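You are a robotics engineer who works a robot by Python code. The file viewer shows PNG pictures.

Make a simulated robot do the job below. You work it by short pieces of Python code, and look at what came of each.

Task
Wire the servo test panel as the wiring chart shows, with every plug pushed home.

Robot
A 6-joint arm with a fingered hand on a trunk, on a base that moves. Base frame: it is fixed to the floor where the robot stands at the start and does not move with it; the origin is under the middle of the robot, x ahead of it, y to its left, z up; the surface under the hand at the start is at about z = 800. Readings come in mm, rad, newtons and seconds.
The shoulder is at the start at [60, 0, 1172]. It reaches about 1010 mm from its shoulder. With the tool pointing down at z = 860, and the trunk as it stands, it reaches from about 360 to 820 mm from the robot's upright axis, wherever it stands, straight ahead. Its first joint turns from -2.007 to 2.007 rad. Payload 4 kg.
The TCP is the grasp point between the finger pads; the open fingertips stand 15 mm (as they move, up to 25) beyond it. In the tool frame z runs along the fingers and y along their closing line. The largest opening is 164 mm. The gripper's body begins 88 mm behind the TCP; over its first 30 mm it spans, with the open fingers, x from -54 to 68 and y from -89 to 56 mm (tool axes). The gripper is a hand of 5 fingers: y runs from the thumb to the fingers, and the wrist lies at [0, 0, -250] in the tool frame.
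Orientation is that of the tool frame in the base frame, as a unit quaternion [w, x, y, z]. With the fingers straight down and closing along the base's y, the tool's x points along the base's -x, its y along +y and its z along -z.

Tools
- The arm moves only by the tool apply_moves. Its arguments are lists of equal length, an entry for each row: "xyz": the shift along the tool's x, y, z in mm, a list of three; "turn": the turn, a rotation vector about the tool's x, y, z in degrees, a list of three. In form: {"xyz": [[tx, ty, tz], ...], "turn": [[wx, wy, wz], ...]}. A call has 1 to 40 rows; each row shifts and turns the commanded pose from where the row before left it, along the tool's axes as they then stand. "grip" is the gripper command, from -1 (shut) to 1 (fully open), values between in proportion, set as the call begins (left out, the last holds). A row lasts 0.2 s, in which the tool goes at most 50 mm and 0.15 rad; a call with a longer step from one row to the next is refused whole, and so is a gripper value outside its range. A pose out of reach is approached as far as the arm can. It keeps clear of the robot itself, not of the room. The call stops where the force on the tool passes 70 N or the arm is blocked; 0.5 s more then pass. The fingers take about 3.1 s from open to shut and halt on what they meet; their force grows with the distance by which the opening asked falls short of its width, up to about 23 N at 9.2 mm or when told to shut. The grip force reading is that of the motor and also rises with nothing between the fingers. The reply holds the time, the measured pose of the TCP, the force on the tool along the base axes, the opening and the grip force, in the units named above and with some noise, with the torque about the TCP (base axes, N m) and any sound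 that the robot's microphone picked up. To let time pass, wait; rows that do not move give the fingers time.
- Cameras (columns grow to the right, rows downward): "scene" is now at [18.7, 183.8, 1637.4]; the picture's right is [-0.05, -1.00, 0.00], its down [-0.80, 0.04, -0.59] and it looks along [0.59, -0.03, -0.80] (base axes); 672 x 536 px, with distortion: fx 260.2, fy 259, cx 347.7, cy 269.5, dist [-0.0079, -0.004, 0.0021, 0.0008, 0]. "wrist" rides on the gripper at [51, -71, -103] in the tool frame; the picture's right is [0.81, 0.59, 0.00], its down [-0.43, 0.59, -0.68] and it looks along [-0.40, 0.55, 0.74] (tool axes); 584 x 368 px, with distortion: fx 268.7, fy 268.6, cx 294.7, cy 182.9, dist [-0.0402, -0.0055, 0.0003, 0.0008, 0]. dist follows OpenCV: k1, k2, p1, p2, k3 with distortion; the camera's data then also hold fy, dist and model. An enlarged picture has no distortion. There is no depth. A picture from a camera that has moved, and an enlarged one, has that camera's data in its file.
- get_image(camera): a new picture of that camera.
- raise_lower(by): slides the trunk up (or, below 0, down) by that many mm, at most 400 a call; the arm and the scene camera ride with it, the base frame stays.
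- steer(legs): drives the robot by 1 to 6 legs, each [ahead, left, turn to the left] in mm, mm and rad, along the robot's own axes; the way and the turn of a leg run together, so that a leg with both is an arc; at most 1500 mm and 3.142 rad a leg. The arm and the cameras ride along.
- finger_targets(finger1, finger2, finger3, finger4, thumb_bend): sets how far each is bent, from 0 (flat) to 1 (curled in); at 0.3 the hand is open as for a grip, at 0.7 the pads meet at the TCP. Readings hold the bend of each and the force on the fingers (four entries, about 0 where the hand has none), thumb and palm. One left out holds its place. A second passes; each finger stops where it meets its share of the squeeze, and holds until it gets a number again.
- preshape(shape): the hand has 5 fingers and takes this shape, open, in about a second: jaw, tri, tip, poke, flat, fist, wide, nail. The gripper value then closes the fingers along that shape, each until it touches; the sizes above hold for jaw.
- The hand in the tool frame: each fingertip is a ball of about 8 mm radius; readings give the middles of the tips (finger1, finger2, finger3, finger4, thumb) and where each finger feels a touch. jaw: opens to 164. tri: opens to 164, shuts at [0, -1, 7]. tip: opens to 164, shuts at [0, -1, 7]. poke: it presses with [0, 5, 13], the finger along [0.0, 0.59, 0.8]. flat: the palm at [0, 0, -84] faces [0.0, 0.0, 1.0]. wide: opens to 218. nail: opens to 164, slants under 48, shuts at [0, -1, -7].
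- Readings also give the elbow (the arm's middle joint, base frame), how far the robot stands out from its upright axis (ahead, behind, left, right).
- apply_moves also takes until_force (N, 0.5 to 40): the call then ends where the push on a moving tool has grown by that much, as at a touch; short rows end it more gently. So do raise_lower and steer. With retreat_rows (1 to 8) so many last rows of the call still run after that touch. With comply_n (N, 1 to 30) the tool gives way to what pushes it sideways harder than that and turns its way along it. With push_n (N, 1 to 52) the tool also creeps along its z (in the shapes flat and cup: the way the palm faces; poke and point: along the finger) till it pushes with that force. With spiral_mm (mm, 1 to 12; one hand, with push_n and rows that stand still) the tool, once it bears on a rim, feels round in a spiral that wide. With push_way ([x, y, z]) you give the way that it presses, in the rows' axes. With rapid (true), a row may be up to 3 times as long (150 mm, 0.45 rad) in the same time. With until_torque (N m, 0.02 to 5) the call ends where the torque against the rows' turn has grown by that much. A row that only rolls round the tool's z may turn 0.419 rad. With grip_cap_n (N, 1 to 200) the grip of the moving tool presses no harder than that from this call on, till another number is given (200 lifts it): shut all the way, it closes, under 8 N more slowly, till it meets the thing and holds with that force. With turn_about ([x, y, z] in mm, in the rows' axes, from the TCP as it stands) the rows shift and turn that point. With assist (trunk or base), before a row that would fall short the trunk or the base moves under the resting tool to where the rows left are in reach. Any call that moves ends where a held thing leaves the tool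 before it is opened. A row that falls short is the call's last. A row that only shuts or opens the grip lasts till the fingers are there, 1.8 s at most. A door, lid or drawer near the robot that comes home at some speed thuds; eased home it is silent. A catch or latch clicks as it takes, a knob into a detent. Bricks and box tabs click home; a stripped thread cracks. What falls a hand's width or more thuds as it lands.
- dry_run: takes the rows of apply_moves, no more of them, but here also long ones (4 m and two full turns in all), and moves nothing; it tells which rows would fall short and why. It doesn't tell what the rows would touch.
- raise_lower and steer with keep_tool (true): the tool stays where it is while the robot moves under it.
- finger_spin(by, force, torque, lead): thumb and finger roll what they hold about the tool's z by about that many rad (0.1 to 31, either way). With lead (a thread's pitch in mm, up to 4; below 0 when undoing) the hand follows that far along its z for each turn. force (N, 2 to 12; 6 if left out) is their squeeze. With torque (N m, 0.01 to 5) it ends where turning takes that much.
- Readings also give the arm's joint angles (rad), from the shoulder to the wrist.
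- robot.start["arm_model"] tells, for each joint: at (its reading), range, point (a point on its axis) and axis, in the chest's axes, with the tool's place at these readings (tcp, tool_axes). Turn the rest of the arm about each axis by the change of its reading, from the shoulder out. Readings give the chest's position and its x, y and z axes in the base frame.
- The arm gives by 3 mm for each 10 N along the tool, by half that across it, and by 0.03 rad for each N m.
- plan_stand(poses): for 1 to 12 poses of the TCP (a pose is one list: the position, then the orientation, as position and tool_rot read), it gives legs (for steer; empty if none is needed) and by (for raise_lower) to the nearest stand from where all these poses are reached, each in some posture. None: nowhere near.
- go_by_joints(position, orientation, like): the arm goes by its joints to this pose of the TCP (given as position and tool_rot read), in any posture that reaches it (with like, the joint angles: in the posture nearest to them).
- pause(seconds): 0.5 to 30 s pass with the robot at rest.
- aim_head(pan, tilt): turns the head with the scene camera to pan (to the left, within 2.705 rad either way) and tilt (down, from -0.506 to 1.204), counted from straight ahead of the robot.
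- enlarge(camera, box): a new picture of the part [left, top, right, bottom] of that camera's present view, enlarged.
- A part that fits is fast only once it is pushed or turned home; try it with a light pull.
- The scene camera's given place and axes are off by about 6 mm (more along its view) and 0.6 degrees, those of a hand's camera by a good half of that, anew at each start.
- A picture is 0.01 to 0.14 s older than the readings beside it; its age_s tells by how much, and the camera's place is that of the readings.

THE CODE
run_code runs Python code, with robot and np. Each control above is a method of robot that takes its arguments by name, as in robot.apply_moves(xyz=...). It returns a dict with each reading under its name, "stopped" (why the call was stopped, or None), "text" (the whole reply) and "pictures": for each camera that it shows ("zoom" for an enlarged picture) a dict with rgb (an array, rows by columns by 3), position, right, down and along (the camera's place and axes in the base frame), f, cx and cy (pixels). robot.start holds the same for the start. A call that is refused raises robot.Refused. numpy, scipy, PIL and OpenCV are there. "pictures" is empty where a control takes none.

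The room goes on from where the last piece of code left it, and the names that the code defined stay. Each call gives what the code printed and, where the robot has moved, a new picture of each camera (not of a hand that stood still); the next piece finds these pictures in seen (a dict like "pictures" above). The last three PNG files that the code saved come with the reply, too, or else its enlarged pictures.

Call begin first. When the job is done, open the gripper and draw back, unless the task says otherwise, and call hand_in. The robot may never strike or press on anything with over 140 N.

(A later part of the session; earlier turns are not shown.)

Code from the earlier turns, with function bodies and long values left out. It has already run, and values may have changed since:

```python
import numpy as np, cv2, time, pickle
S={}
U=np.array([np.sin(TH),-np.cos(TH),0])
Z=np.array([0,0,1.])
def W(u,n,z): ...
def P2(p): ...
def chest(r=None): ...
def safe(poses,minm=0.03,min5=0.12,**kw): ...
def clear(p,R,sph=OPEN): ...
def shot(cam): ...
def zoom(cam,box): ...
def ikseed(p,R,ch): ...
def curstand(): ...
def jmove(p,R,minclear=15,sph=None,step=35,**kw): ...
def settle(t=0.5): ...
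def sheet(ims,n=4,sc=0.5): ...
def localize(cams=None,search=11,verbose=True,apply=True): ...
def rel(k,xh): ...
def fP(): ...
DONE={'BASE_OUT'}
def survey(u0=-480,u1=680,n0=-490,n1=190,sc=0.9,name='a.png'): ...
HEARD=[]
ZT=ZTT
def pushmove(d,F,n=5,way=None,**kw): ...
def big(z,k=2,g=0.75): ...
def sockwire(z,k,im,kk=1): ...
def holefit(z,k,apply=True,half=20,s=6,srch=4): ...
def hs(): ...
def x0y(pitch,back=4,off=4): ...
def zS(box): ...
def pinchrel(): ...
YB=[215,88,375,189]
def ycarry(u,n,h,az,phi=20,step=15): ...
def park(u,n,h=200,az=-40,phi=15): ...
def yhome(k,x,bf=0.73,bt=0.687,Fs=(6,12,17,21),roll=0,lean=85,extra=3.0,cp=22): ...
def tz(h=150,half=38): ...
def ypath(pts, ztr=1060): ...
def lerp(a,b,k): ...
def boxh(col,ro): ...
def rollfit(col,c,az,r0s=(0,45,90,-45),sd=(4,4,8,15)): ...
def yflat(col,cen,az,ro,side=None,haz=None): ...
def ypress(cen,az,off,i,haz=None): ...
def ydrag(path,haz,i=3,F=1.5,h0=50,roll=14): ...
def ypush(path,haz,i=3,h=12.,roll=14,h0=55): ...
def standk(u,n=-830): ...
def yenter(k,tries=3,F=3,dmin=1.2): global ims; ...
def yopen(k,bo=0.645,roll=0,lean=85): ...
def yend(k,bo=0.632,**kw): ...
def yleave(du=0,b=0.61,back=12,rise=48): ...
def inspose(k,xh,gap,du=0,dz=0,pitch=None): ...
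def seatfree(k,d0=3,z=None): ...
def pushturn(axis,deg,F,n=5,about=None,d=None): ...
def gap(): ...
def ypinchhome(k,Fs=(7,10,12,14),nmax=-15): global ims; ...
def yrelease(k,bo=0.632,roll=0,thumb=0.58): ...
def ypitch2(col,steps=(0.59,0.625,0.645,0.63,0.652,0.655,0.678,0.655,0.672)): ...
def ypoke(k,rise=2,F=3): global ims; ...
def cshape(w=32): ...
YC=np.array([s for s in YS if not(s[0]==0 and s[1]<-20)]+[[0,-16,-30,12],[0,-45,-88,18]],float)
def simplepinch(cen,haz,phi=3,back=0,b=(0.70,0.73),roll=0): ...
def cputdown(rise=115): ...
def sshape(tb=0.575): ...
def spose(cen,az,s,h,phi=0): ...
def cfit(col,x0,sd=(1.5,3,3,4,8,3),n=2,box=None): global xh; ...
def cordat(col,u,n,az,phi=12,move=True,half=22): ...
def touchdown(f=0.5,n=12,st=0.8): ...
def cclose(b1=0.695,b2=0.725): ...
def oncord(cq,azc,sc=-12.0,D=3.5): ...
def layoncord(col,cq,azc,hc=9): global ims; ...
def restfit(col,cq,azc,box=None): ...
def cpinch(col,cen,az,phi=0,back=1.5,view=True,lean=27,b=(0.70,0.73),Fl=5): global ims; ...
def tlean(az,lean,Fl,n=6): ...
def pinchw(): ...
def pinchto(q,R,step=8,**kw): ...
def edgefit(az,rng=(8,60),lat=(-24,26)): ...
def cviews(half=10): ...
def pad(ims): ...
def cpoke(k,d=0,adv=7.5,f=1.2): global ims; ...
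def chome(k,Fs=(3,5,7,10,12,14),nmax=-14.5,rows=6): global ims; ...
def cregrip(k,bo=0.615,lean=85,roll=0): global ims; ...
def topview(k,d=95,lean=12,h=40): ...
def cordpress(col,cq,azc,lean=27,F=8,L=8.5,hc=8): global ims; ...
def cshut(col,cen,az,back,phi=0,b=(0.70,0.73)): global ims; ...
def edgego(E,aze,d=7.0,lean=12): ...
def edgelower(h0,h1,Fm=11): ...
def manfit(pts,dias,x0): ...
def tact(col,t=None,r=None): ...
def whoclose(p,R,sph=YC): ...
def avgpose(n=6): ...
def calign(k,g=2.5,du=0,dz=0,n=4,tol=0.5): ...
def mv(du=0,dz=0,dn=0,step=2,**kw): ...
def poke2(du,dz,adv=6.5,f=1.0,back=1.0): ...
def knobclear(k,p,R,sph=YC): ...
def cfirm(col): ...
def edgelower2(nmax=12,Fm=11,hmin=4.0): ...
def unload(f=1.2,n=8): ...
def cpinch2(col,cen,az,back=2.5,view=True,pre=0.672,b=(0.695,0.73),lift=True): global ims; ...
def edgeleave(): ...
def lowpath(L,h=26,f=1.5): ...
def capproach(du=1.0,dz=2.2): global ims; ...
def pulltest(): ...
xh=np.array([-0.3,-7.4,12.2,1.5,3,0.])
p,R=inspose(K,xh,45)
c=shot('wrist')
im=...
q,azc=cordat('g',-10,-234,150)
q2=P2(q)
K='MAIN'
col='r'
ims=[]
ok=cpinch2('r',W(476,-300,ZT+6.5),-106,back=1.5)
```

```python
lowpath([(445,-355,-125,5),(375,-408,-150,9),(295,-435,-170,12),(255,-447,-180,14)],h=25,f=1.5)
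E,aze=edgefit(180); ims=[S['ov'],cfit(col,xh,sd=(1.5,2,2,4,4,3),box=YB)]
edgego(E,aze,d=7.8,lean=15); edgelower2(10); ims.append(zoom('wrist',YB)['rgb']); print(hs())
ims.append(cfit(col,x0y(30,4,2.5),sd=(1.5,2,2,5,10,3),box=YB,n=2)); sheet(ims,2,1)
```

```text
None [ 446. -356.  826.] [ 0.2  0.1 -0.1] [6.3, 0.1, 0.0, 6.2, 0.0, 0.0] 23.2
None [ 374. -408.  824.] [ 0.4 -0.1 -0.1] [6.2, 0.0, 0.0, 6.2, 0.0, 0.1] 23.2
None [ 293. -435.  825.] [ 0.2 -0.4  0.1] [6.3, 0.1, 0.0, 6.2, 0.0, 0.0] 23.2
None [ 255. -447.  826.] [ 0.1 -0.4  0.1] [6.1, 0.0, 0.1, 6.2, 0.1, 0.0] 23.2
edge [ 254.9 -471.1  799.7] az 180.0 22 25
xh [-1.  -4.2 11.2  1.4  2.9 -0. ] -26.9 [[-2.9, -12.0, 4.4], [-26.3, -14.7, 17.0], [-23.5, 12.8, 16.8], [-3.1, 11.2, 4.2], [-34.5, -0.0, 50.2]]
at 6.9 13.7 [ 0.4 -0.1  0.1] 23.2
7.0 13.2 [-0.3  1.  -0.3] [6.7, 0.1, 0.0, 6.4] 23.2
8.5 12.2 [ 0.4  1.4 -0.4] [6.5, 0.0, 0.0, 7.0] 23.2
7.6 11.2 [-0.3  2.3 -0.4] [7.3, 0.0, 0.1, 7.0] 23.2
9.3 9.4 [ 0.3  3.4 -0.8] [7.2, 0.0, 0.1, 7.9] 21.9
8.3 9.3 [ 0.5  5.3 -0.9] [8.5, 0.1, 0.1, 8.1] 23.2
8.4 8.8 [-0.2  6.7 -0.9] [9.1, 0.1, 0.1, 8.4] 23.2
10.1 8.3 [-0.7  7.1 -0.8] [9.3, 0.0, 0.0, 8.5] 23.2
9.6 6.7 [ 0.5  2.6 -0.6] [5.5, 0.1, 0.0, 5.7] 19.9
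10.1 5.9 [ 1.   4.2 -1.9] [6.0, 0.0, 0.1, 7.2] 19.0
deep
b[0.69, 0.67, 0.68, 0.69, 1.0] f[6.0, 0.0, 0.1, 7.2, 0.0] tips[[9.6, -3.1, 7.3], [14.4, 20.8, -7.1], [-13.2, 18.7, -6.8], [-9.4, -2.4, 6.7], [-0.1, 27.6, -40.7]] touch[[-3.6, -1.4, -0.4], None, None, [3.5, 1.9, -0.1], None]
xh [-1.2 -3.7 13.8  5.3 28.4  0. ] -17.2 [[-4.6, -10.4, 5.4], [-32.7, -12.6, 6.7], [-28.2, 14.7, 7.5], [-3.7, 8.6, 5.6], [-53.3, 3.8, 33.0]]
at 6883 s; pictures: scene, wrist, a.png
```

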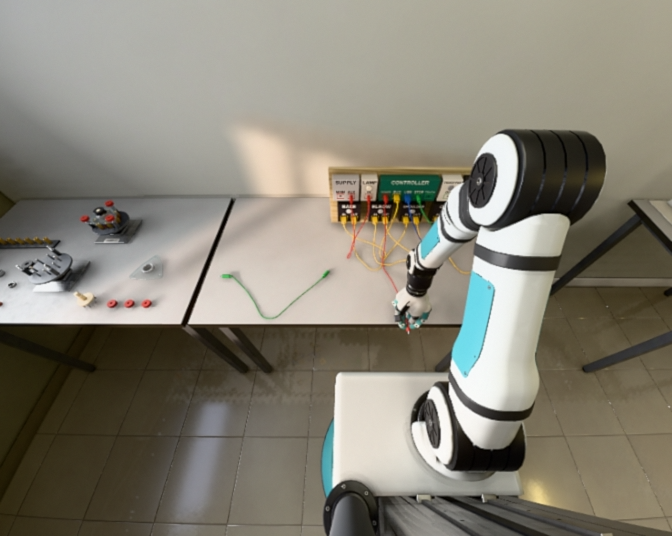

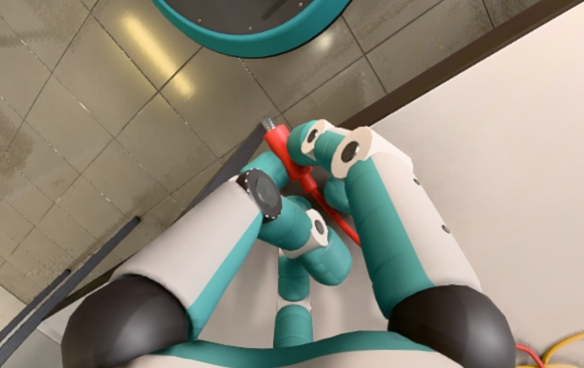

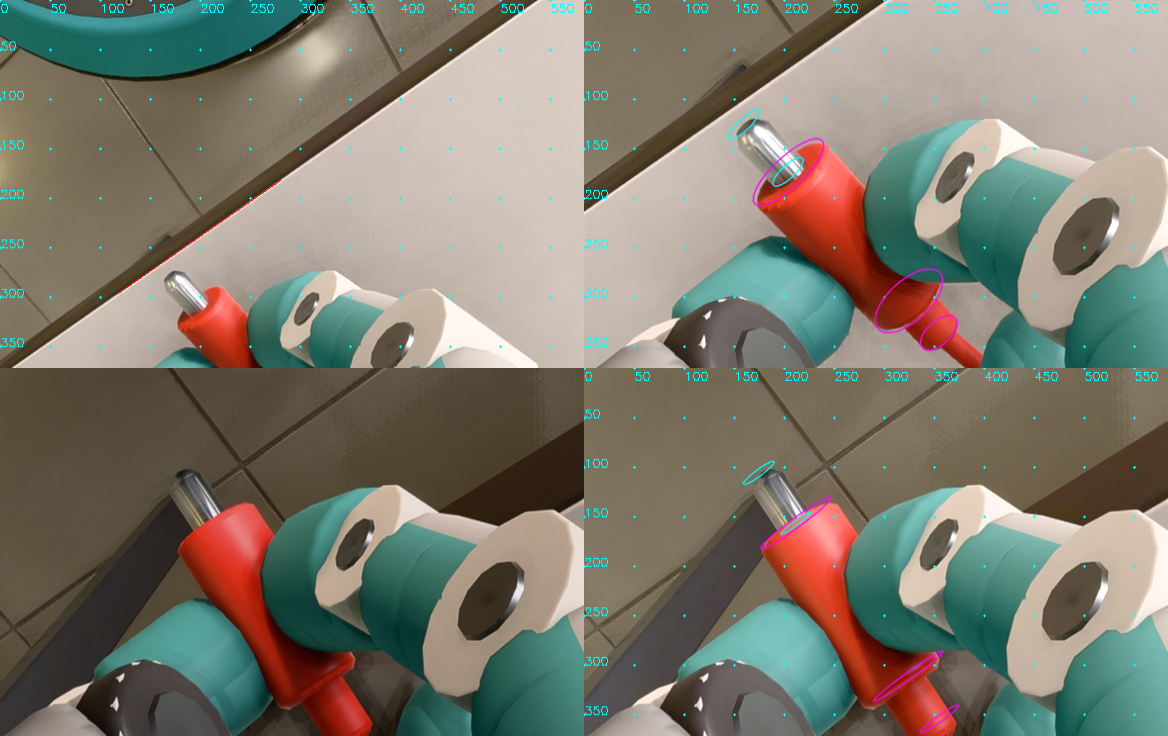

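```python
mv(dz=-1.0,step=1); print(fP(),gap(),S['r']['finger forces'])
edgeleave()
ims=[cfit(col,x0y(36,3.5,0.5),sd=(1.5,2,2,5,8,3),box=YB,n=3)]; sheet(ims,2,1)
```

```text
[ 0.1  5.5 -1.9] 19.0 [7.0, 0.1, 0.0, 7.2, 0.0, 0.0]
b[0.69, 0.67, 0.68, 0.7, 1.0] f[4.9, 0.1, 0.0, 5.0, 0.1] tips[[9.0, -3.0, 7.2], [14.4, 20.8, -7.1], [-13.2, 18.7, -6.8], [-10.2, -1.0, 5.5], [-0.1, 27.6, -40.7]] touch[[-3.0, 1.0, -0.4], None, None, [5.0, 1.2, 2.0], None] 19.2 [ 0.4  0.2 -0. ]
xh [-0.6 -3.9 10.9  5.4 28.4 -0. ] -28.0 [[-3.4, -9.3, 2.8], [-31.6, -12.1, 4.0], [-27.0, 15.2, 4.8], [-4.2, 10.0, 3.3], [-52.1, 4.4, 30.4]]
at 6889 s; pictures: scene, wrist, a.png
```

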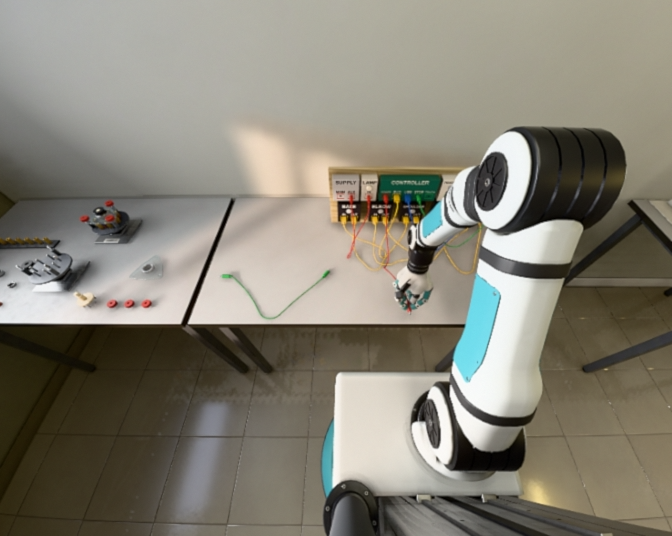

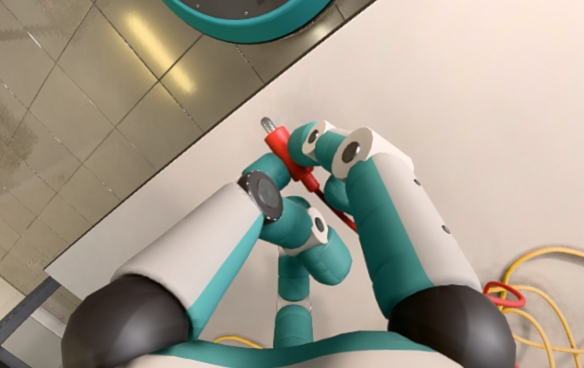

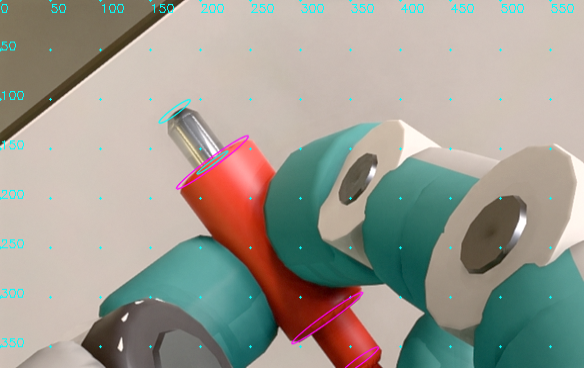

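```python
S['np']=0; S['roll']=-12; S['dzs']=0
ycarry(205,-395,85,155,phi=26,step=12); print(gap())
standk(20,-845)
ycarry(115,-335,130,105,phi=28,step=12); print(gap())
standk(-215,-830)
ycarry(60,-275,165,55,phi=28,step=12); print(gap())
ycarry(35,-205,175,18,phi=28,step=12); print(gap())
ims=[cfit(col,xh,sd=(1.5,2,2,4,6,3),box=YB,n=2)]
p,R=inspose(K,xh,50); jmove(p,R,sph=YC,step=8,minclear=5); settle(0.6); print(S['r']['joint angles'],gap())
try: localize()
except Exception as e: print(e)
ims.append(cfit(col,xh,sd=(1.5,2,2,4,6,3),box=YB,n=2)); print(rel(K,xh))
c=shot('wrist'); im=big(c,1)
for k in ['MAIN','AUX','LAMP']: im=sockwire(c,k,im,1)
ims.append(im); sheet(ims,2,1)
```

```text
carry [ 204. -394.  884.] [-0.1 -0.3  0. ] [4.9, 0.1, 0.0, 5.0, 0.0, 0.0] [-0.003, 0.538, 0.0, 1.965, 0.215, 1.061, 0.297]
19.3
stand None [  19.51 -841.56   -0.   1128.5 ]
carry [ 115. -335.  930.] [-0.4 -0.2 -0.2] [4.8, 0.0, 0.1, 4.9, 0.0, 0.0] [0.422, 0.525, 0.0, 1.847, 0.421, 1.127, 0.637]
19.3
stand None [-211.53 -834.05    0.01 1129.8 ]
carry [  60. -274.  964.] [-0.4 -0.1  0.2] [4.9, 0.0, 0.0, 4.9, 0.0, 0.0] [0.712, 0.565, 0.0, 1.674, 0.576, 1.031, 1.138]
19.3
carry [  33. -205.  975.] [-0.  -0.3  0. ] [4.9, 0.0, 0.0, 4.9, 0.1, 0.1] [0.56, 0.478, 0.0, 1.782, 0.634, 0.648, 1.815]
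19.3
xh [-0.4 -3.8 11.   6.1 26.1  0. ] -28.5 [[-3.4, -9.1, 3.0], [-31.4, -11.6, 5.4], [-26.5, 15.7, 6.0], [-5.8, 10.5, 2.4], [-50.7, 5.1, 32.6]]
Traceback (most recent call last):
  File "code501", line 9, in <module>
    p,R=inspose(K,xh,50); jmove(p,R,sph=YC,step=8,minclear=5); settle(0.6); print(S['r']['joint angles'],gap())
                          ~~~~~^^^^^^^^^^^^^^^^^^^^^^^^^^^^^^
  File "code45", line 23, in jmove
    ps,Rs=jpath(np.array(p,float),R,step); cl=min(clear(a,b,PINCH if sph is None else sph) for a,b in zip(ps,Rs))
          ~~~~~^^^^^^^^^^^^^^^^^^^^^^^^^^
  File "code45", line 14, in jpath
    if m<0.03: raise Exception(f'limit {q1}')
               ^^^^^^^^^^^^^^^^^^^^^^^^^^^^^^
Exception: limit [ 0.334  0.585  0.     1.619 -0.195  0.431  3.03 ]
at 6910 s; pictures: scene, wrist, 8425_zoom.png
```

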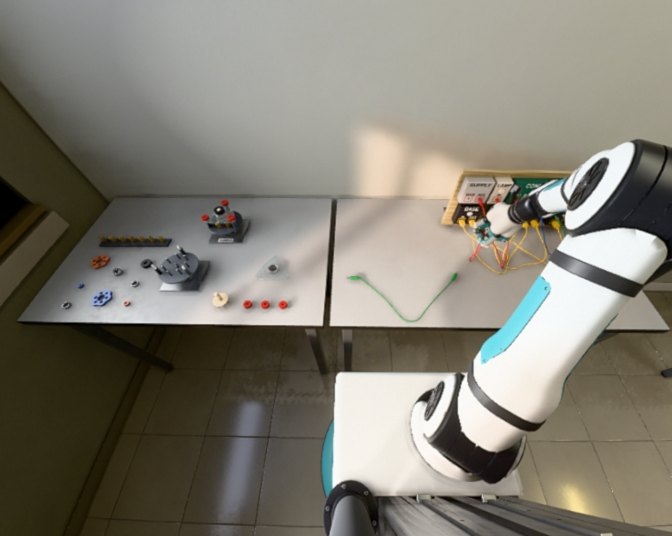

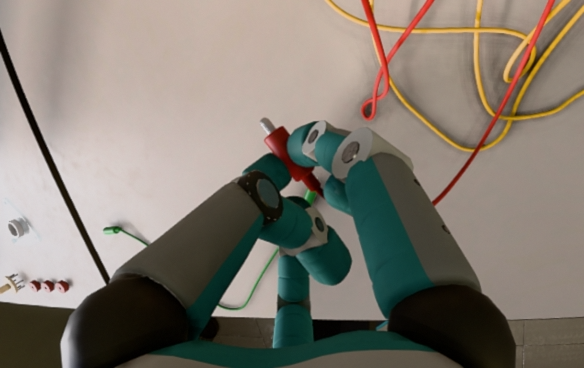

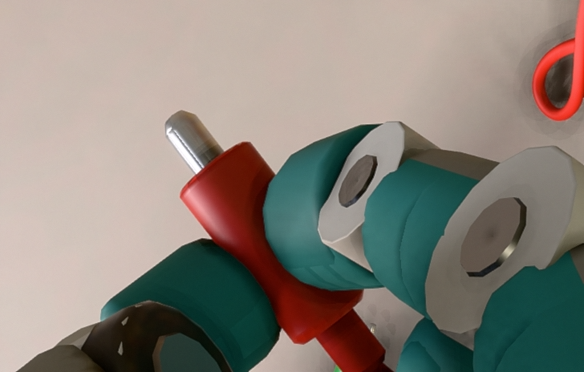

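```python
standk(-305,-815); S['roll']=-10
for g_ in (50,0,-10):
    p,R=inspose(K,xh,g_); print(ikseed(p,R,chest()),np.round(clear(p,R,YC),1))
p,R=inspose(K,xh,50); jmove(p,R,sph=YC,step=8,minclear=5); settle(0.6); print(S['r']['joint angles'],gap())
try: localize()
except Exception as e: print(e)
ims=[cfit(col,xh,sd=(1.5,2,2,4,6,3),box=YB,n=2)]; print(rel(K,xh))
c=shot('wrist'); im=big(c,1)
for k in ['MAIN','AUX','LAMP']: im=sockwire(c,k,im,1)
ims.append(im); sheet(ims,2,1)
```

```text
stand None [-301.8  -813.23   -0.   1128.9 ]
[0.492 0.634 0.    1.528 0.062 0.477 2.665] 46.2
[0.456 0.754 0.    1.324 0.02  0.559 2.736] -3.8
[0.449 0.78  0.    1.279 0.014 0.578 2.748] -9.0
[0.496, 0.634, 0.0, 1.525, 0.073, 0.478, 2.651] 19.3
no frames
xh [-1.  -3.3 12.4  7.9 28.8  0. ] -29.5 [[-4.1, -9.6, 4.4], [-32.3, -11.1, 5.5], [-26.5, 16.0, 6.2], [-5.8, 10.1, 3.6], [-52.2, 6.3, 31.7]]
[ -0.62  -1.96 -49.11]
at 6917 s; pictures: scene, wrist, a.png
```

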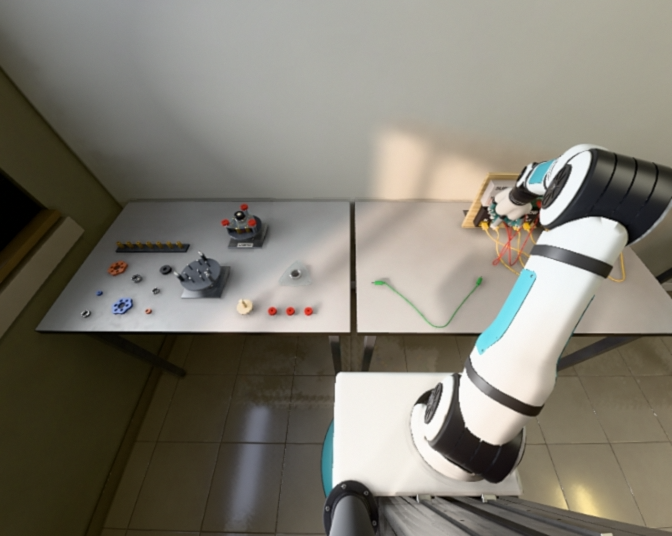

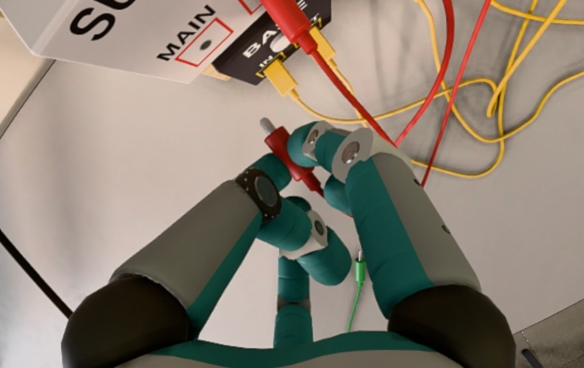

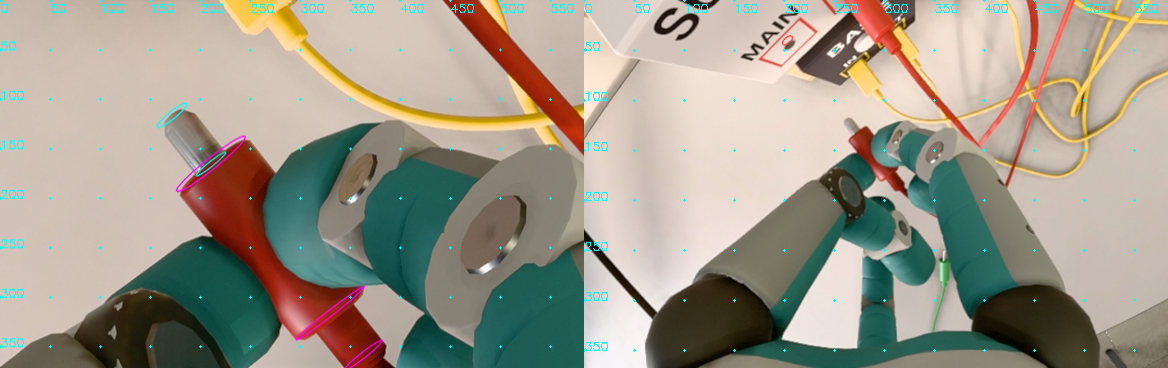

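```python
xh=(xh+np.array([-0.4,-3.8,11.,6.1,26.1,0]))/2
safe([inspose(K,xh,30)],step=6,until_force=2.5); settle(0.6)
holefit(zS([150,30,310,131]),K,srch=9,half=25)
capproach(du=0.3,dz=1.4); print(pinchrel()); whoclose(S['p'],S['R']); sheet(pad(ims),2,1)
```

```text
hole apparent -1.9,-6.6 score 75,65 -> du -0.4 dn -2.4 dz -0.1
[ 0.2 -0.   0.2] 19.3
hole apparent 1.2,-2.8 score 76,78 -> du 1.8 dn -0.7 dz -0.0
hole apparent -0.7,0.0 score 90,89 -> du -0.7 dn 0.0 dz 0.0
xh [-0.9 -3.3 12.3  8.1 28.9 -0. ] -29.7 [[-4.1, -9.4, 4.3], [-32.3, -10.9, 5.3], [-26.5, 16.2, 6.1], [-5.8, 10.3, 3.5], [-52.2, 6.6, 31.4]]
[ -1.23  -1.19 -14.05]
hole apparent -1.4,3.0 score 107,84 -> du -2.0 dn 0.6 dz 0.0
[ 0.57  0.51 -6.95]
hole apparent 2.5,1.1 score 103,68 -> du 2.2 dn 0.2 dz 0.0
[ 0.1   0.71 -3.97] [ 0.4  0.  -0.1]
[ -0.6 -31.7   5.4]
   [-20.  -7.   6.   9.] [ 15. -59. 975.] 15.2
   [20. -7.  6.  9.] [ 54. -64. 982.] 20.1
   [-52. -17. -42.  12.] [ -26.  -68. 1016.] 21.0
   [  0. -45. -88.  18.] [  17.  -70. 1078.] 21.7
at 6924 s; pictures: scene, wrist, a.png
```

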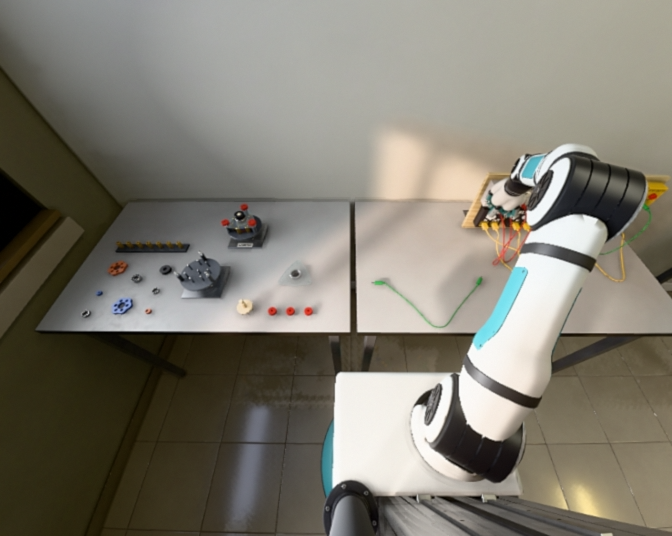

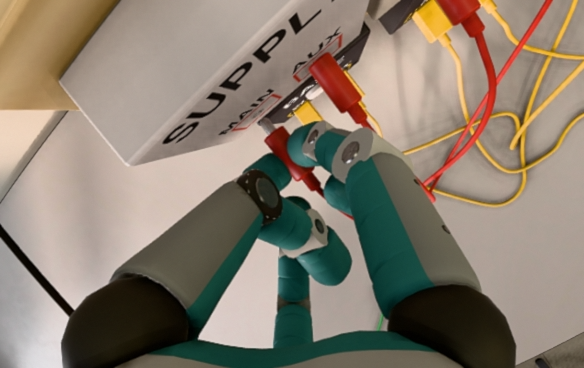

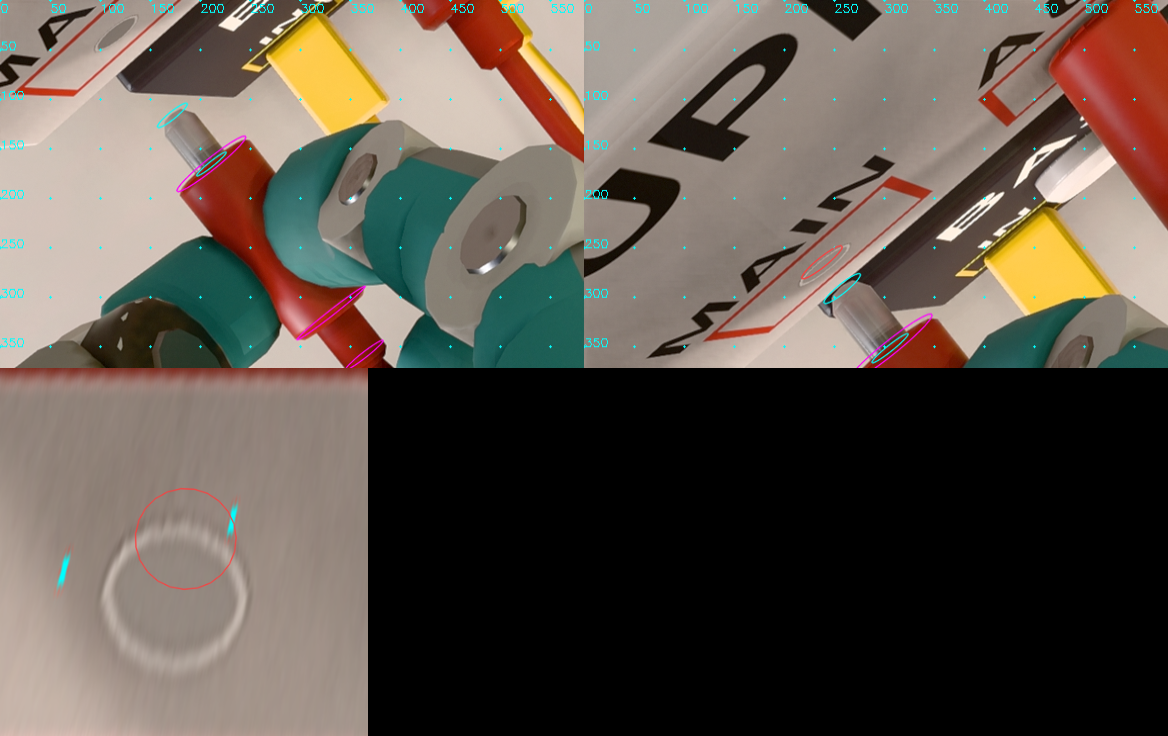

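```python
PB=[222,92,287,133]
ims=[]; poke2(-0.3,-0.3,back=-0.8,adv=8); print(pinchrel()); sheet(ims,1,1)
```

```text
poke True [-0.31  0.91 -3.31] [-1.42 -0.49  1.7 ] [-0.2 -0.3 -0.1] [5.0, 0.0, 0.0, 4.9, 0.1, 0.0] 19.3
[ -2.2 -26.1   4.2]
at 6928 s; pictures: scene, wrist, a.png
```

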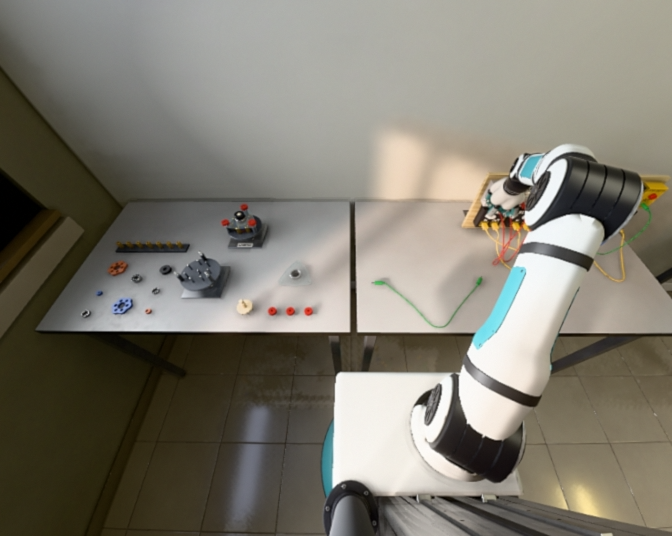

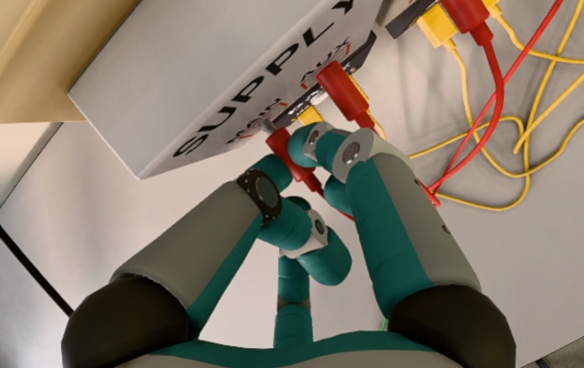

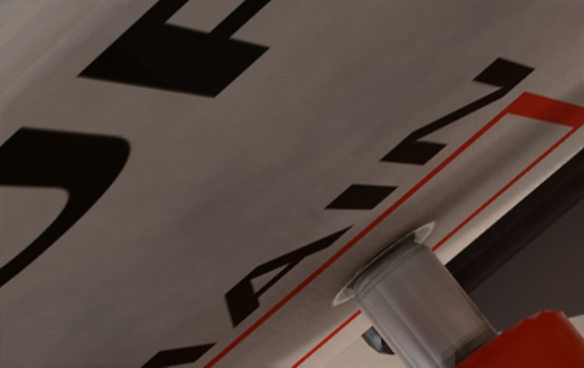

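```python
ims=[]; ok=chome(K,Fs=(2.5,4.5),nmax=-18)
pushmove(-Z*0.8+U*0.4,5,5); settle(0.5); print(pinchrel(),fP(),gap())
ok=chome(K,Fs=(6.3,7.5),nmax=-19); print(ok,hs()); whoclose(S['p'],S['R']); sheet(ims,2,1)
```

```text
2.5 [ -2.7 -25.2   3.8] [-0.   0.  -2.2] [5.1, 0.0, 0.0, 5.1, 0.1, 0.0] 18.9
4.5 [ -1.2 -25.3   5.6] [ 0.3  0.4 -2.9] [5.2, 0.0, 0.0, 5.2, 0.1, 0.1] 18.9
[ -1.2 -24.    5.6] [-0.3  0.5 -4. ] 18.0
6.3 [ -0.6 -23.9   4.6] [ 0.   0.6 -4.7] [5.5, 0.2, 0.0, 5.8, 0.1, 0.0] 18.0
7.5 [ -0.5 -22.4   3.6] [-0.   0.6 -5.6] [5.6, 0.3, 0.0, 5.9, 0.0, 0.0] 18.6
False b[0.7, 0.67, 0.68, 0.71, 1.0] f[5.6, 0.3, 0.0, 5.9, 0.0] tips[[9.4, -0.5, 6.7], [14.4, 20.8, -7.1], [-13.2, 18.7, -6.8], [-9.2, 4.4, 3.4], [-0.1, 27.6, -40.7]] touch[[-2.8, 1.1, 1.1], [-6.7, -2.2, 8.0], None, [4.1, -1.3, 2.7], None]
   [-20.  -7.   6.   9.] [ 15. -47. 973.] 2.6
   [20. -7.  6.  9.] [ 54. -52. 980.] 7.6
   [-52. -17. -42.  12.] [ -26.  -55. 1014.] 8.3
   [  0. -45. -88.  18.] [  16.  -58. 1076.] 9.6
at 6937 s; pictures: scene, wrist, a.png
```

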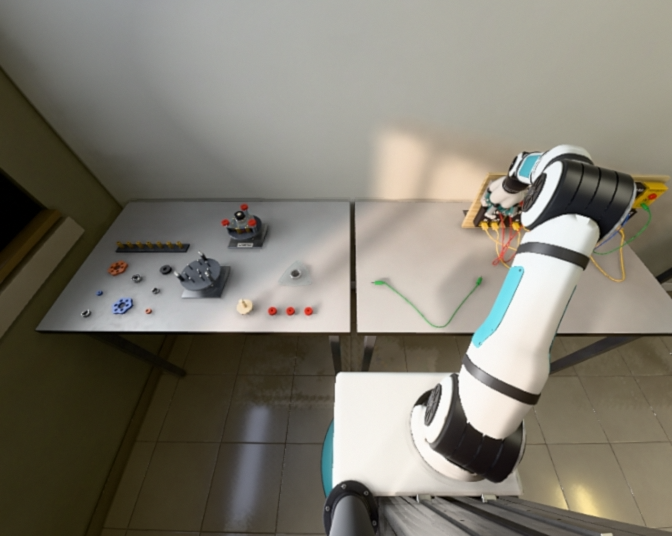

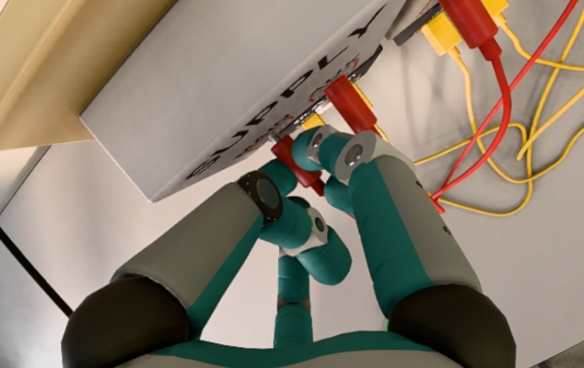

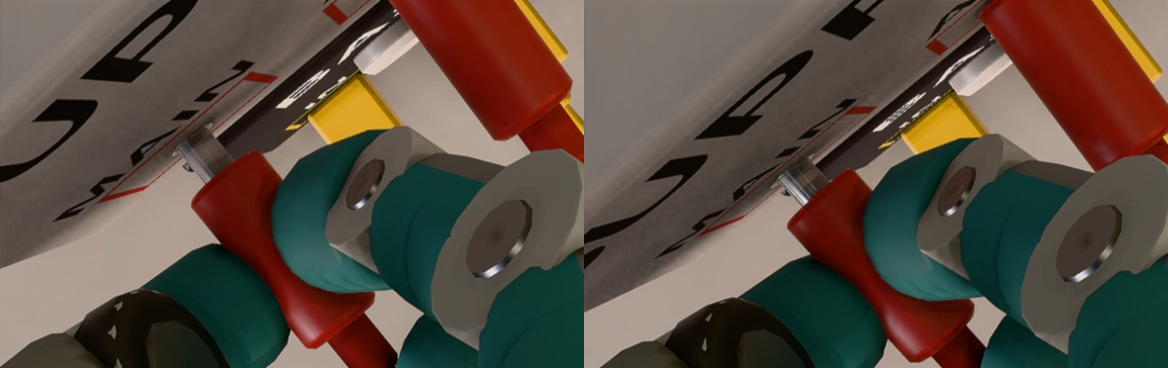

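```python
pushmove(-Z*1.0,7.5,6); settle(0.5); print(pinchrel(),fP(),gap()); ims=[zoom('wrist',YB)['rgb']]
held=pulltest(); print(held); sheet(ims,2,1)
```

```text
[ -1.1 -20.8   3.3] [-0.4  0.6 -5.7] 18.6
[  0.1 -22.1   2.9] [-0.  -0.4 -2.3] 19.6
[  0.1 -21.8   3. ] [ 0.3 -0.4 -1.6] 19.9
[ -0.5 -21.7   3.2] [-0.  -0.5 -1.4] 19.9
[ -1.2 -22.9   3.2] [ 0.   0.5 -0.3] 18.2
[ -0.7 -23.1   2.1] [ 0.2 -0.7  1.3] 16.9
[ -1.2 -23.6   2.9] [-0.2  0.5 -3.3]
True
at 6947 s; pictures: scene, wrist, a.png
```

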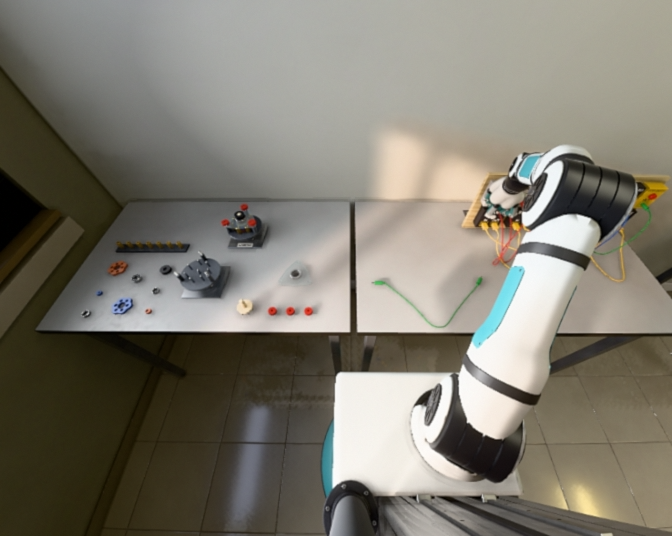

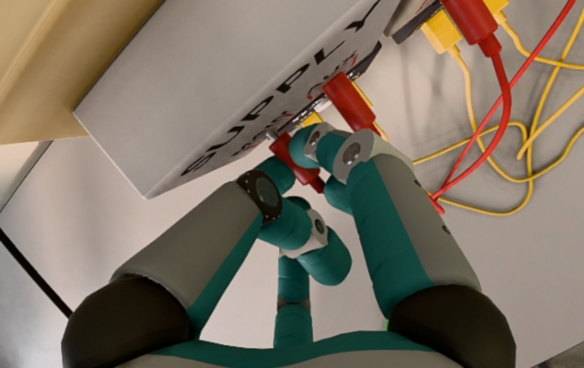

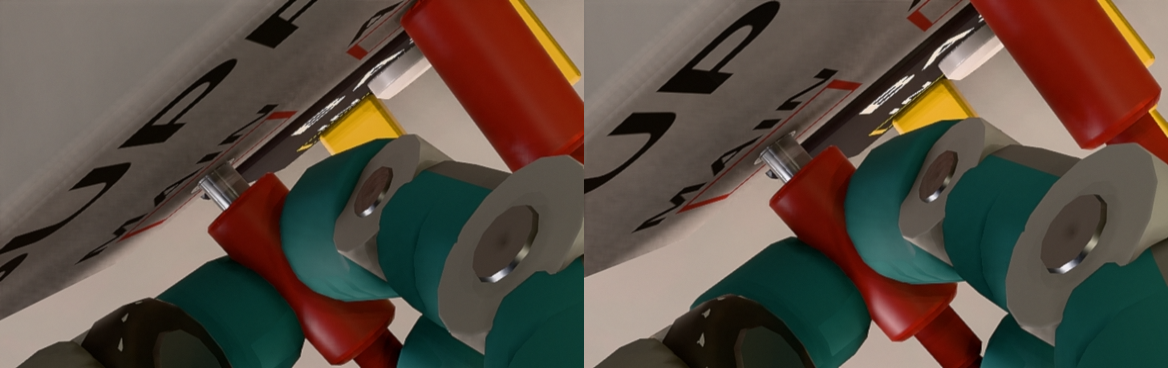

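```python
pushmove(-Z*0.3,6.8,6); settle(0.5); print(pinchrel(),fP()); S['deep']=False; S['roll']=0
ims=[]; x=cregrip(K); print(x); ims.append(shot('wrist')['rgb']); sheet(ims,2,1)
```

```text
[ -2.1 -21.9   2. ] [-0.2  0.5 -5.3]
open [0.1, 0.0, 0.0, 0.0, 0.0, 0.0] [-0.  -0.3  0. ]
None [  0.7 -39.    1.7] [-0.1 -0.3  0. ] [0.0, 0.0, 0.1, 0.0, 0.0, 0.0]
no frames
hole apparent -1.0,0.8 score 47,36 -> du -1.3 dn 0.9 dz 0.3
seat [5.2 1.6 6.9 0.  0.1 0.2] -38.6 of 9.0
[5.18  1.581 6.918 0.    0.103 0.177]
at 6968 s; pictures: scene, wrist, a.png
```

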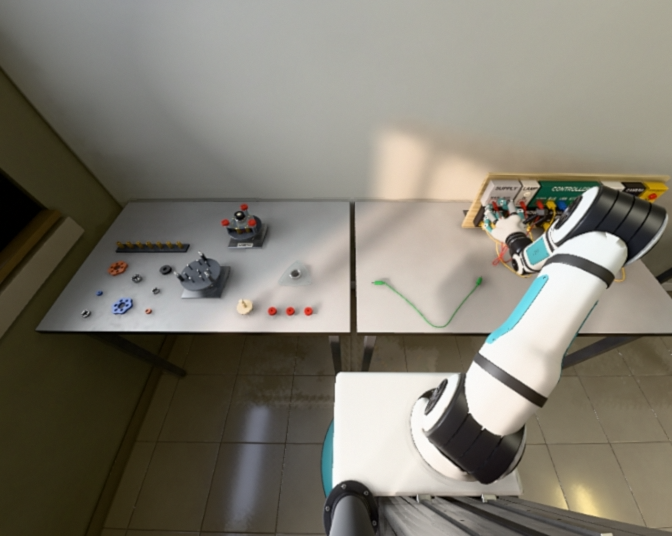

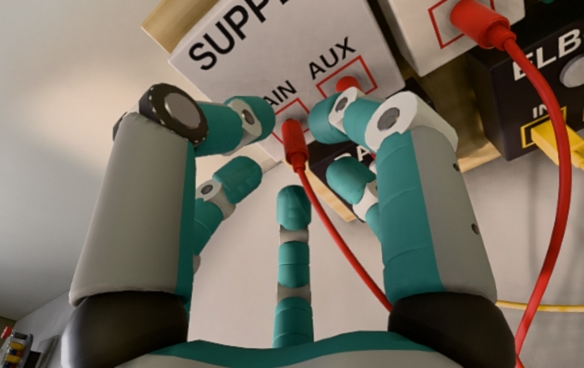

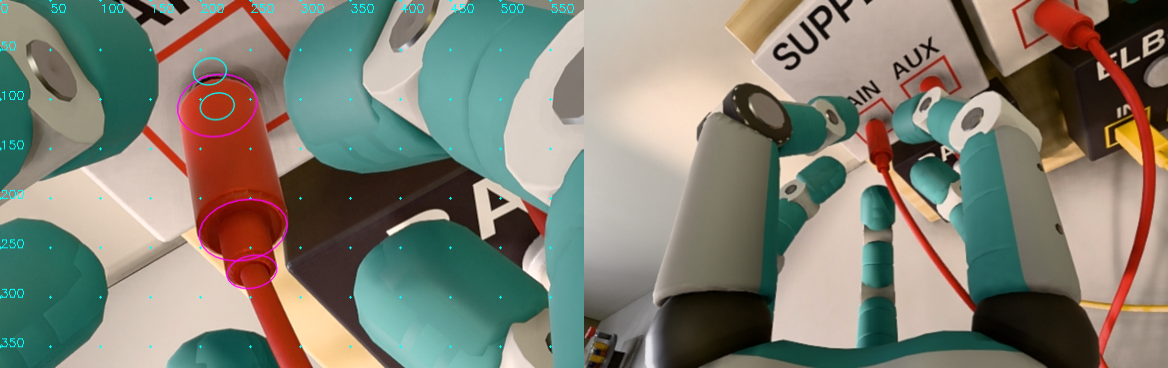

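```python
x[0]=4.4; ims=[]; S['dzs']=-1.2; ok=yhome(K,x,extra=5.0,bt=0.70); print(ok,HEARD[-2:])
if ok:
    x=yopen(K); print(x); ims.append(shot('wrist')['rgb'])
sheet(ims,2,1)
```

```text
[  0.6 -37.   -2. ]
b[0.68, 0.67, 0.68, 0.69, 0.69] f[0.1, 4.6, 0.0, 0.1, 0.0] tips[[10.6, -1.9, 6.9], [7.0, 11.5, 7.8], [-5.9, 9.2, 6.8], [-9.7, -1.6, 7.2], [0.8, -7.0, 5.1]] touch[None, [-2.8, -4.8, 0.7], None, None, None] [ 1.1  1.5 -1.7] [ 48. -20. -17.]
6 [ 0.8  1.7 -6.9] [ 68. -10. -20.] [  0.6 -40.3  -0.2] [5.0, 4.7, 6.8, 0.0, 12.1, 0.0]
12 [  0.5   1.4 -11.6] [65. 20. 31.] [  1.4 -38.    0.1] [5.8, 5.4, 7.9, 0.0, 13.2, 0.0]
HEARD 6978.1 snap
17 [ -0.3   1.6 -14.7] [10. 10. -1.] [  1.7 -33.8   0.9] [6.2, 5.9, 9.1, 0.0, 13.6, 0.0]
home [ -0.8   2.1 -13.3] [  1.8 -33.9   0.9]
True [(6748.2, 'snap'), (6978.1, 'snap')]
open [0.0, 0.0, 0.0, 0.0, 0.0, 0.1] [-0.1 -0.3 -0. ]
hole apparent -0.3,-0.6 score 56,52 -> du -0.0 dn -0.7 dz -0.2
seat [ 9.8 -0.4  5.6 -0.  -0.2 -0.6] -36.0 of 9.0
[ 9.795 -0.415  5.565 -0.002 -0.226 -0.572]
at 6986 s; pictures: scene, wrist, a.png
```

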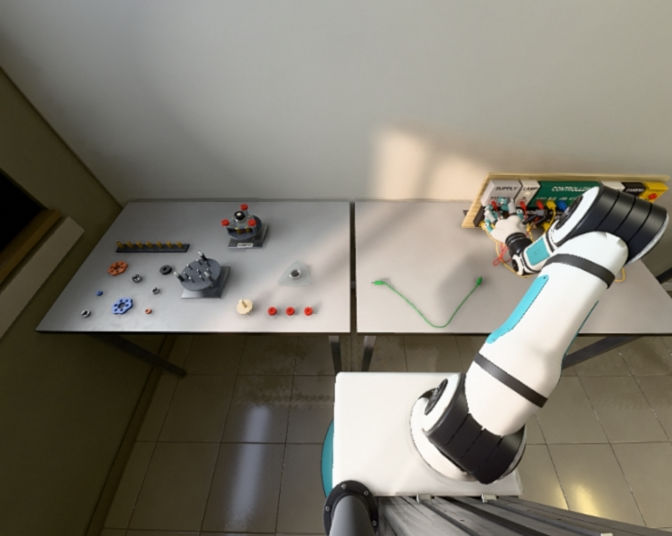

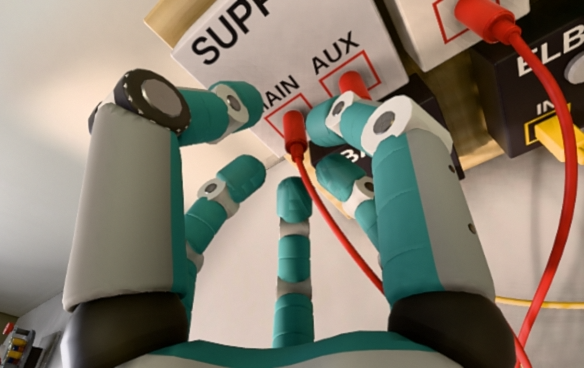

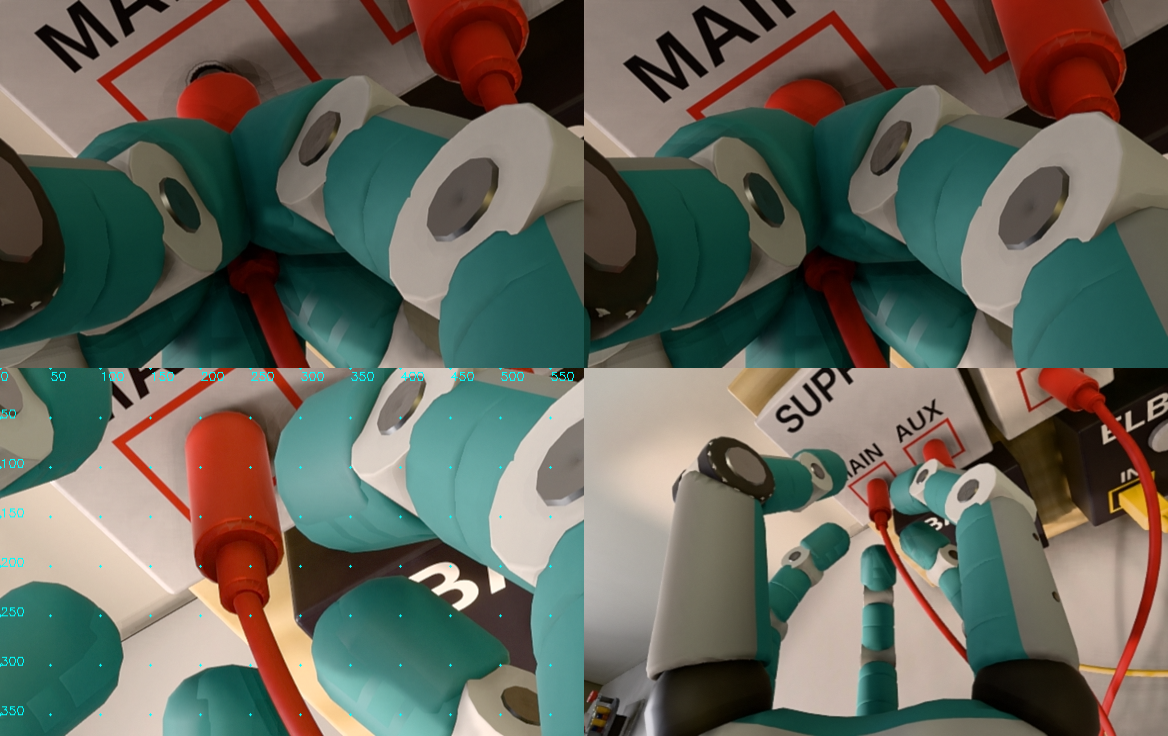

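```python
print(yleave(du=0))
park(0,-330,230,60,10); cshape(32)
park(100,-450,240,120,10)
survey(-480,680,-490,-30,1.0,'b.png'); print(len(DONE),curstand())
```

```text
True
b[0.64, 0.68, 0.68, 0.64, 1.0] f[0.0, 0.1, 0.1, 0.0, 0.0] tips[[18.5, -5.4, 6.9], [14.4, 18.4, -8.1], [-14.0, 19.2, -7.8], [-19.6, -6.5, 7.3], [0.0, 28.0, -40.0]] touch[None, None, None, None, None]
18 (np.float64(-301.2033843415848), np.float64(-811.1050682621124), np.float64(-0.00031063412785581335), 1129.2)
at 7015 s; pictures: scene, wrist, b.png
```

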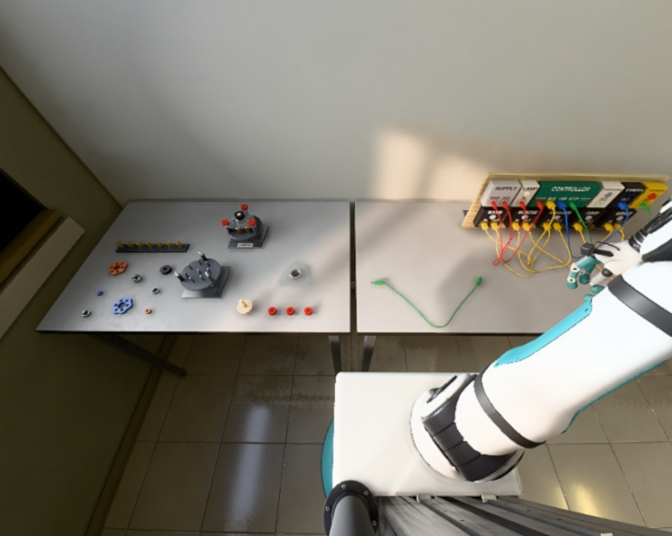

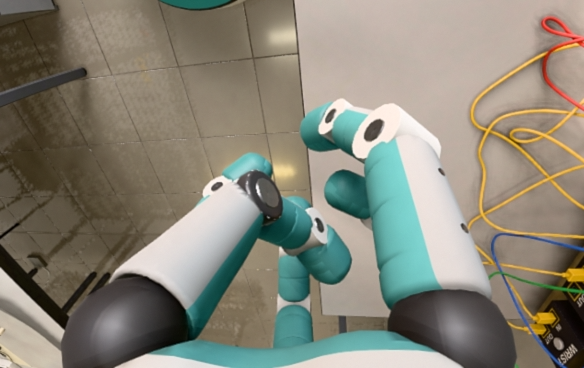

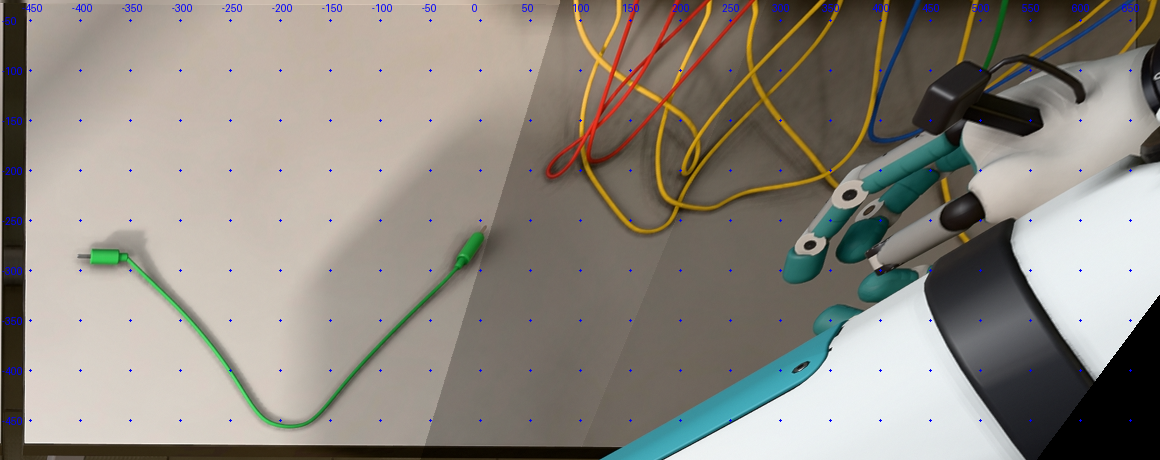

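```python
K='PAD'; col='g'
park(0,-380,220,180,10)
standk(160,-840)
park(-5,-300,170,-60,10)
ims=[]; ok=cpinch2('g',W(-12,-274,ZT+6.5),-36,back=2.0); print(ok); sheet(ims,2,1)
```

```text
stand None [ 163.38 -841.95   -0.01 1128.3 ]
table pose [ -18.1 -276.7  -34.2] 2.4 [ -18.  -276.7  -34.1    0. ] -49.4
pre [[-7.4, -14.4, 14.7], [-7.6, 13.6, 14.5]]
down [[-4.9, -14.5, 9.6], [-3.8, 12.6, 10.2]] [0.3, 0.0, 0.0, 0.5, 0.0, 0.1] [-0.3  0.6  0.1]
shut [[-4.3, -11.5, 10.5], [-5.5, 13.8, 10.0]] [ 0.7  3.4 -0.2] [3.0, 0.1, 0.1, 3.7, 0.0, 0.0] 25.3
shut [[-5.5, -10.2, 10.5], [-4.9, 13.2, 11.4]] [0.1 2.3 1.3] [7.6, 0.1, 0.1, 8.0, 0.1, 0.1] 23.4
b[0.68, 0.68, 0.68, 0.67, 1.0] f[7.2, 0.1, 0.0, 6.5, 0.0] tips[[11.1, -3.1, 7.3], [14.4, 18.4, -8.1], [-14.1, 19.8, -8.6], [-12.3, -3.5, 6.2], [-0.4, 28.2, -40.7]] touch[[-5.8, 0.4, 0.2], None, None, [5.2, 0.0, 3.6], None] 23.4
xh [-0.1 -9.8 11.3 -3.7  2.5  0. ] -23.6 [[-6.2, -11.6, 3.7], [-28.1, -16.3, 18.1], [-31.3, 12.0, 18.6], [-7.3, 11.8, 4.8], [-40.2, -2.3, 50.3]]
True
at 7056 s; pictures: scene, wrist, a.png
```

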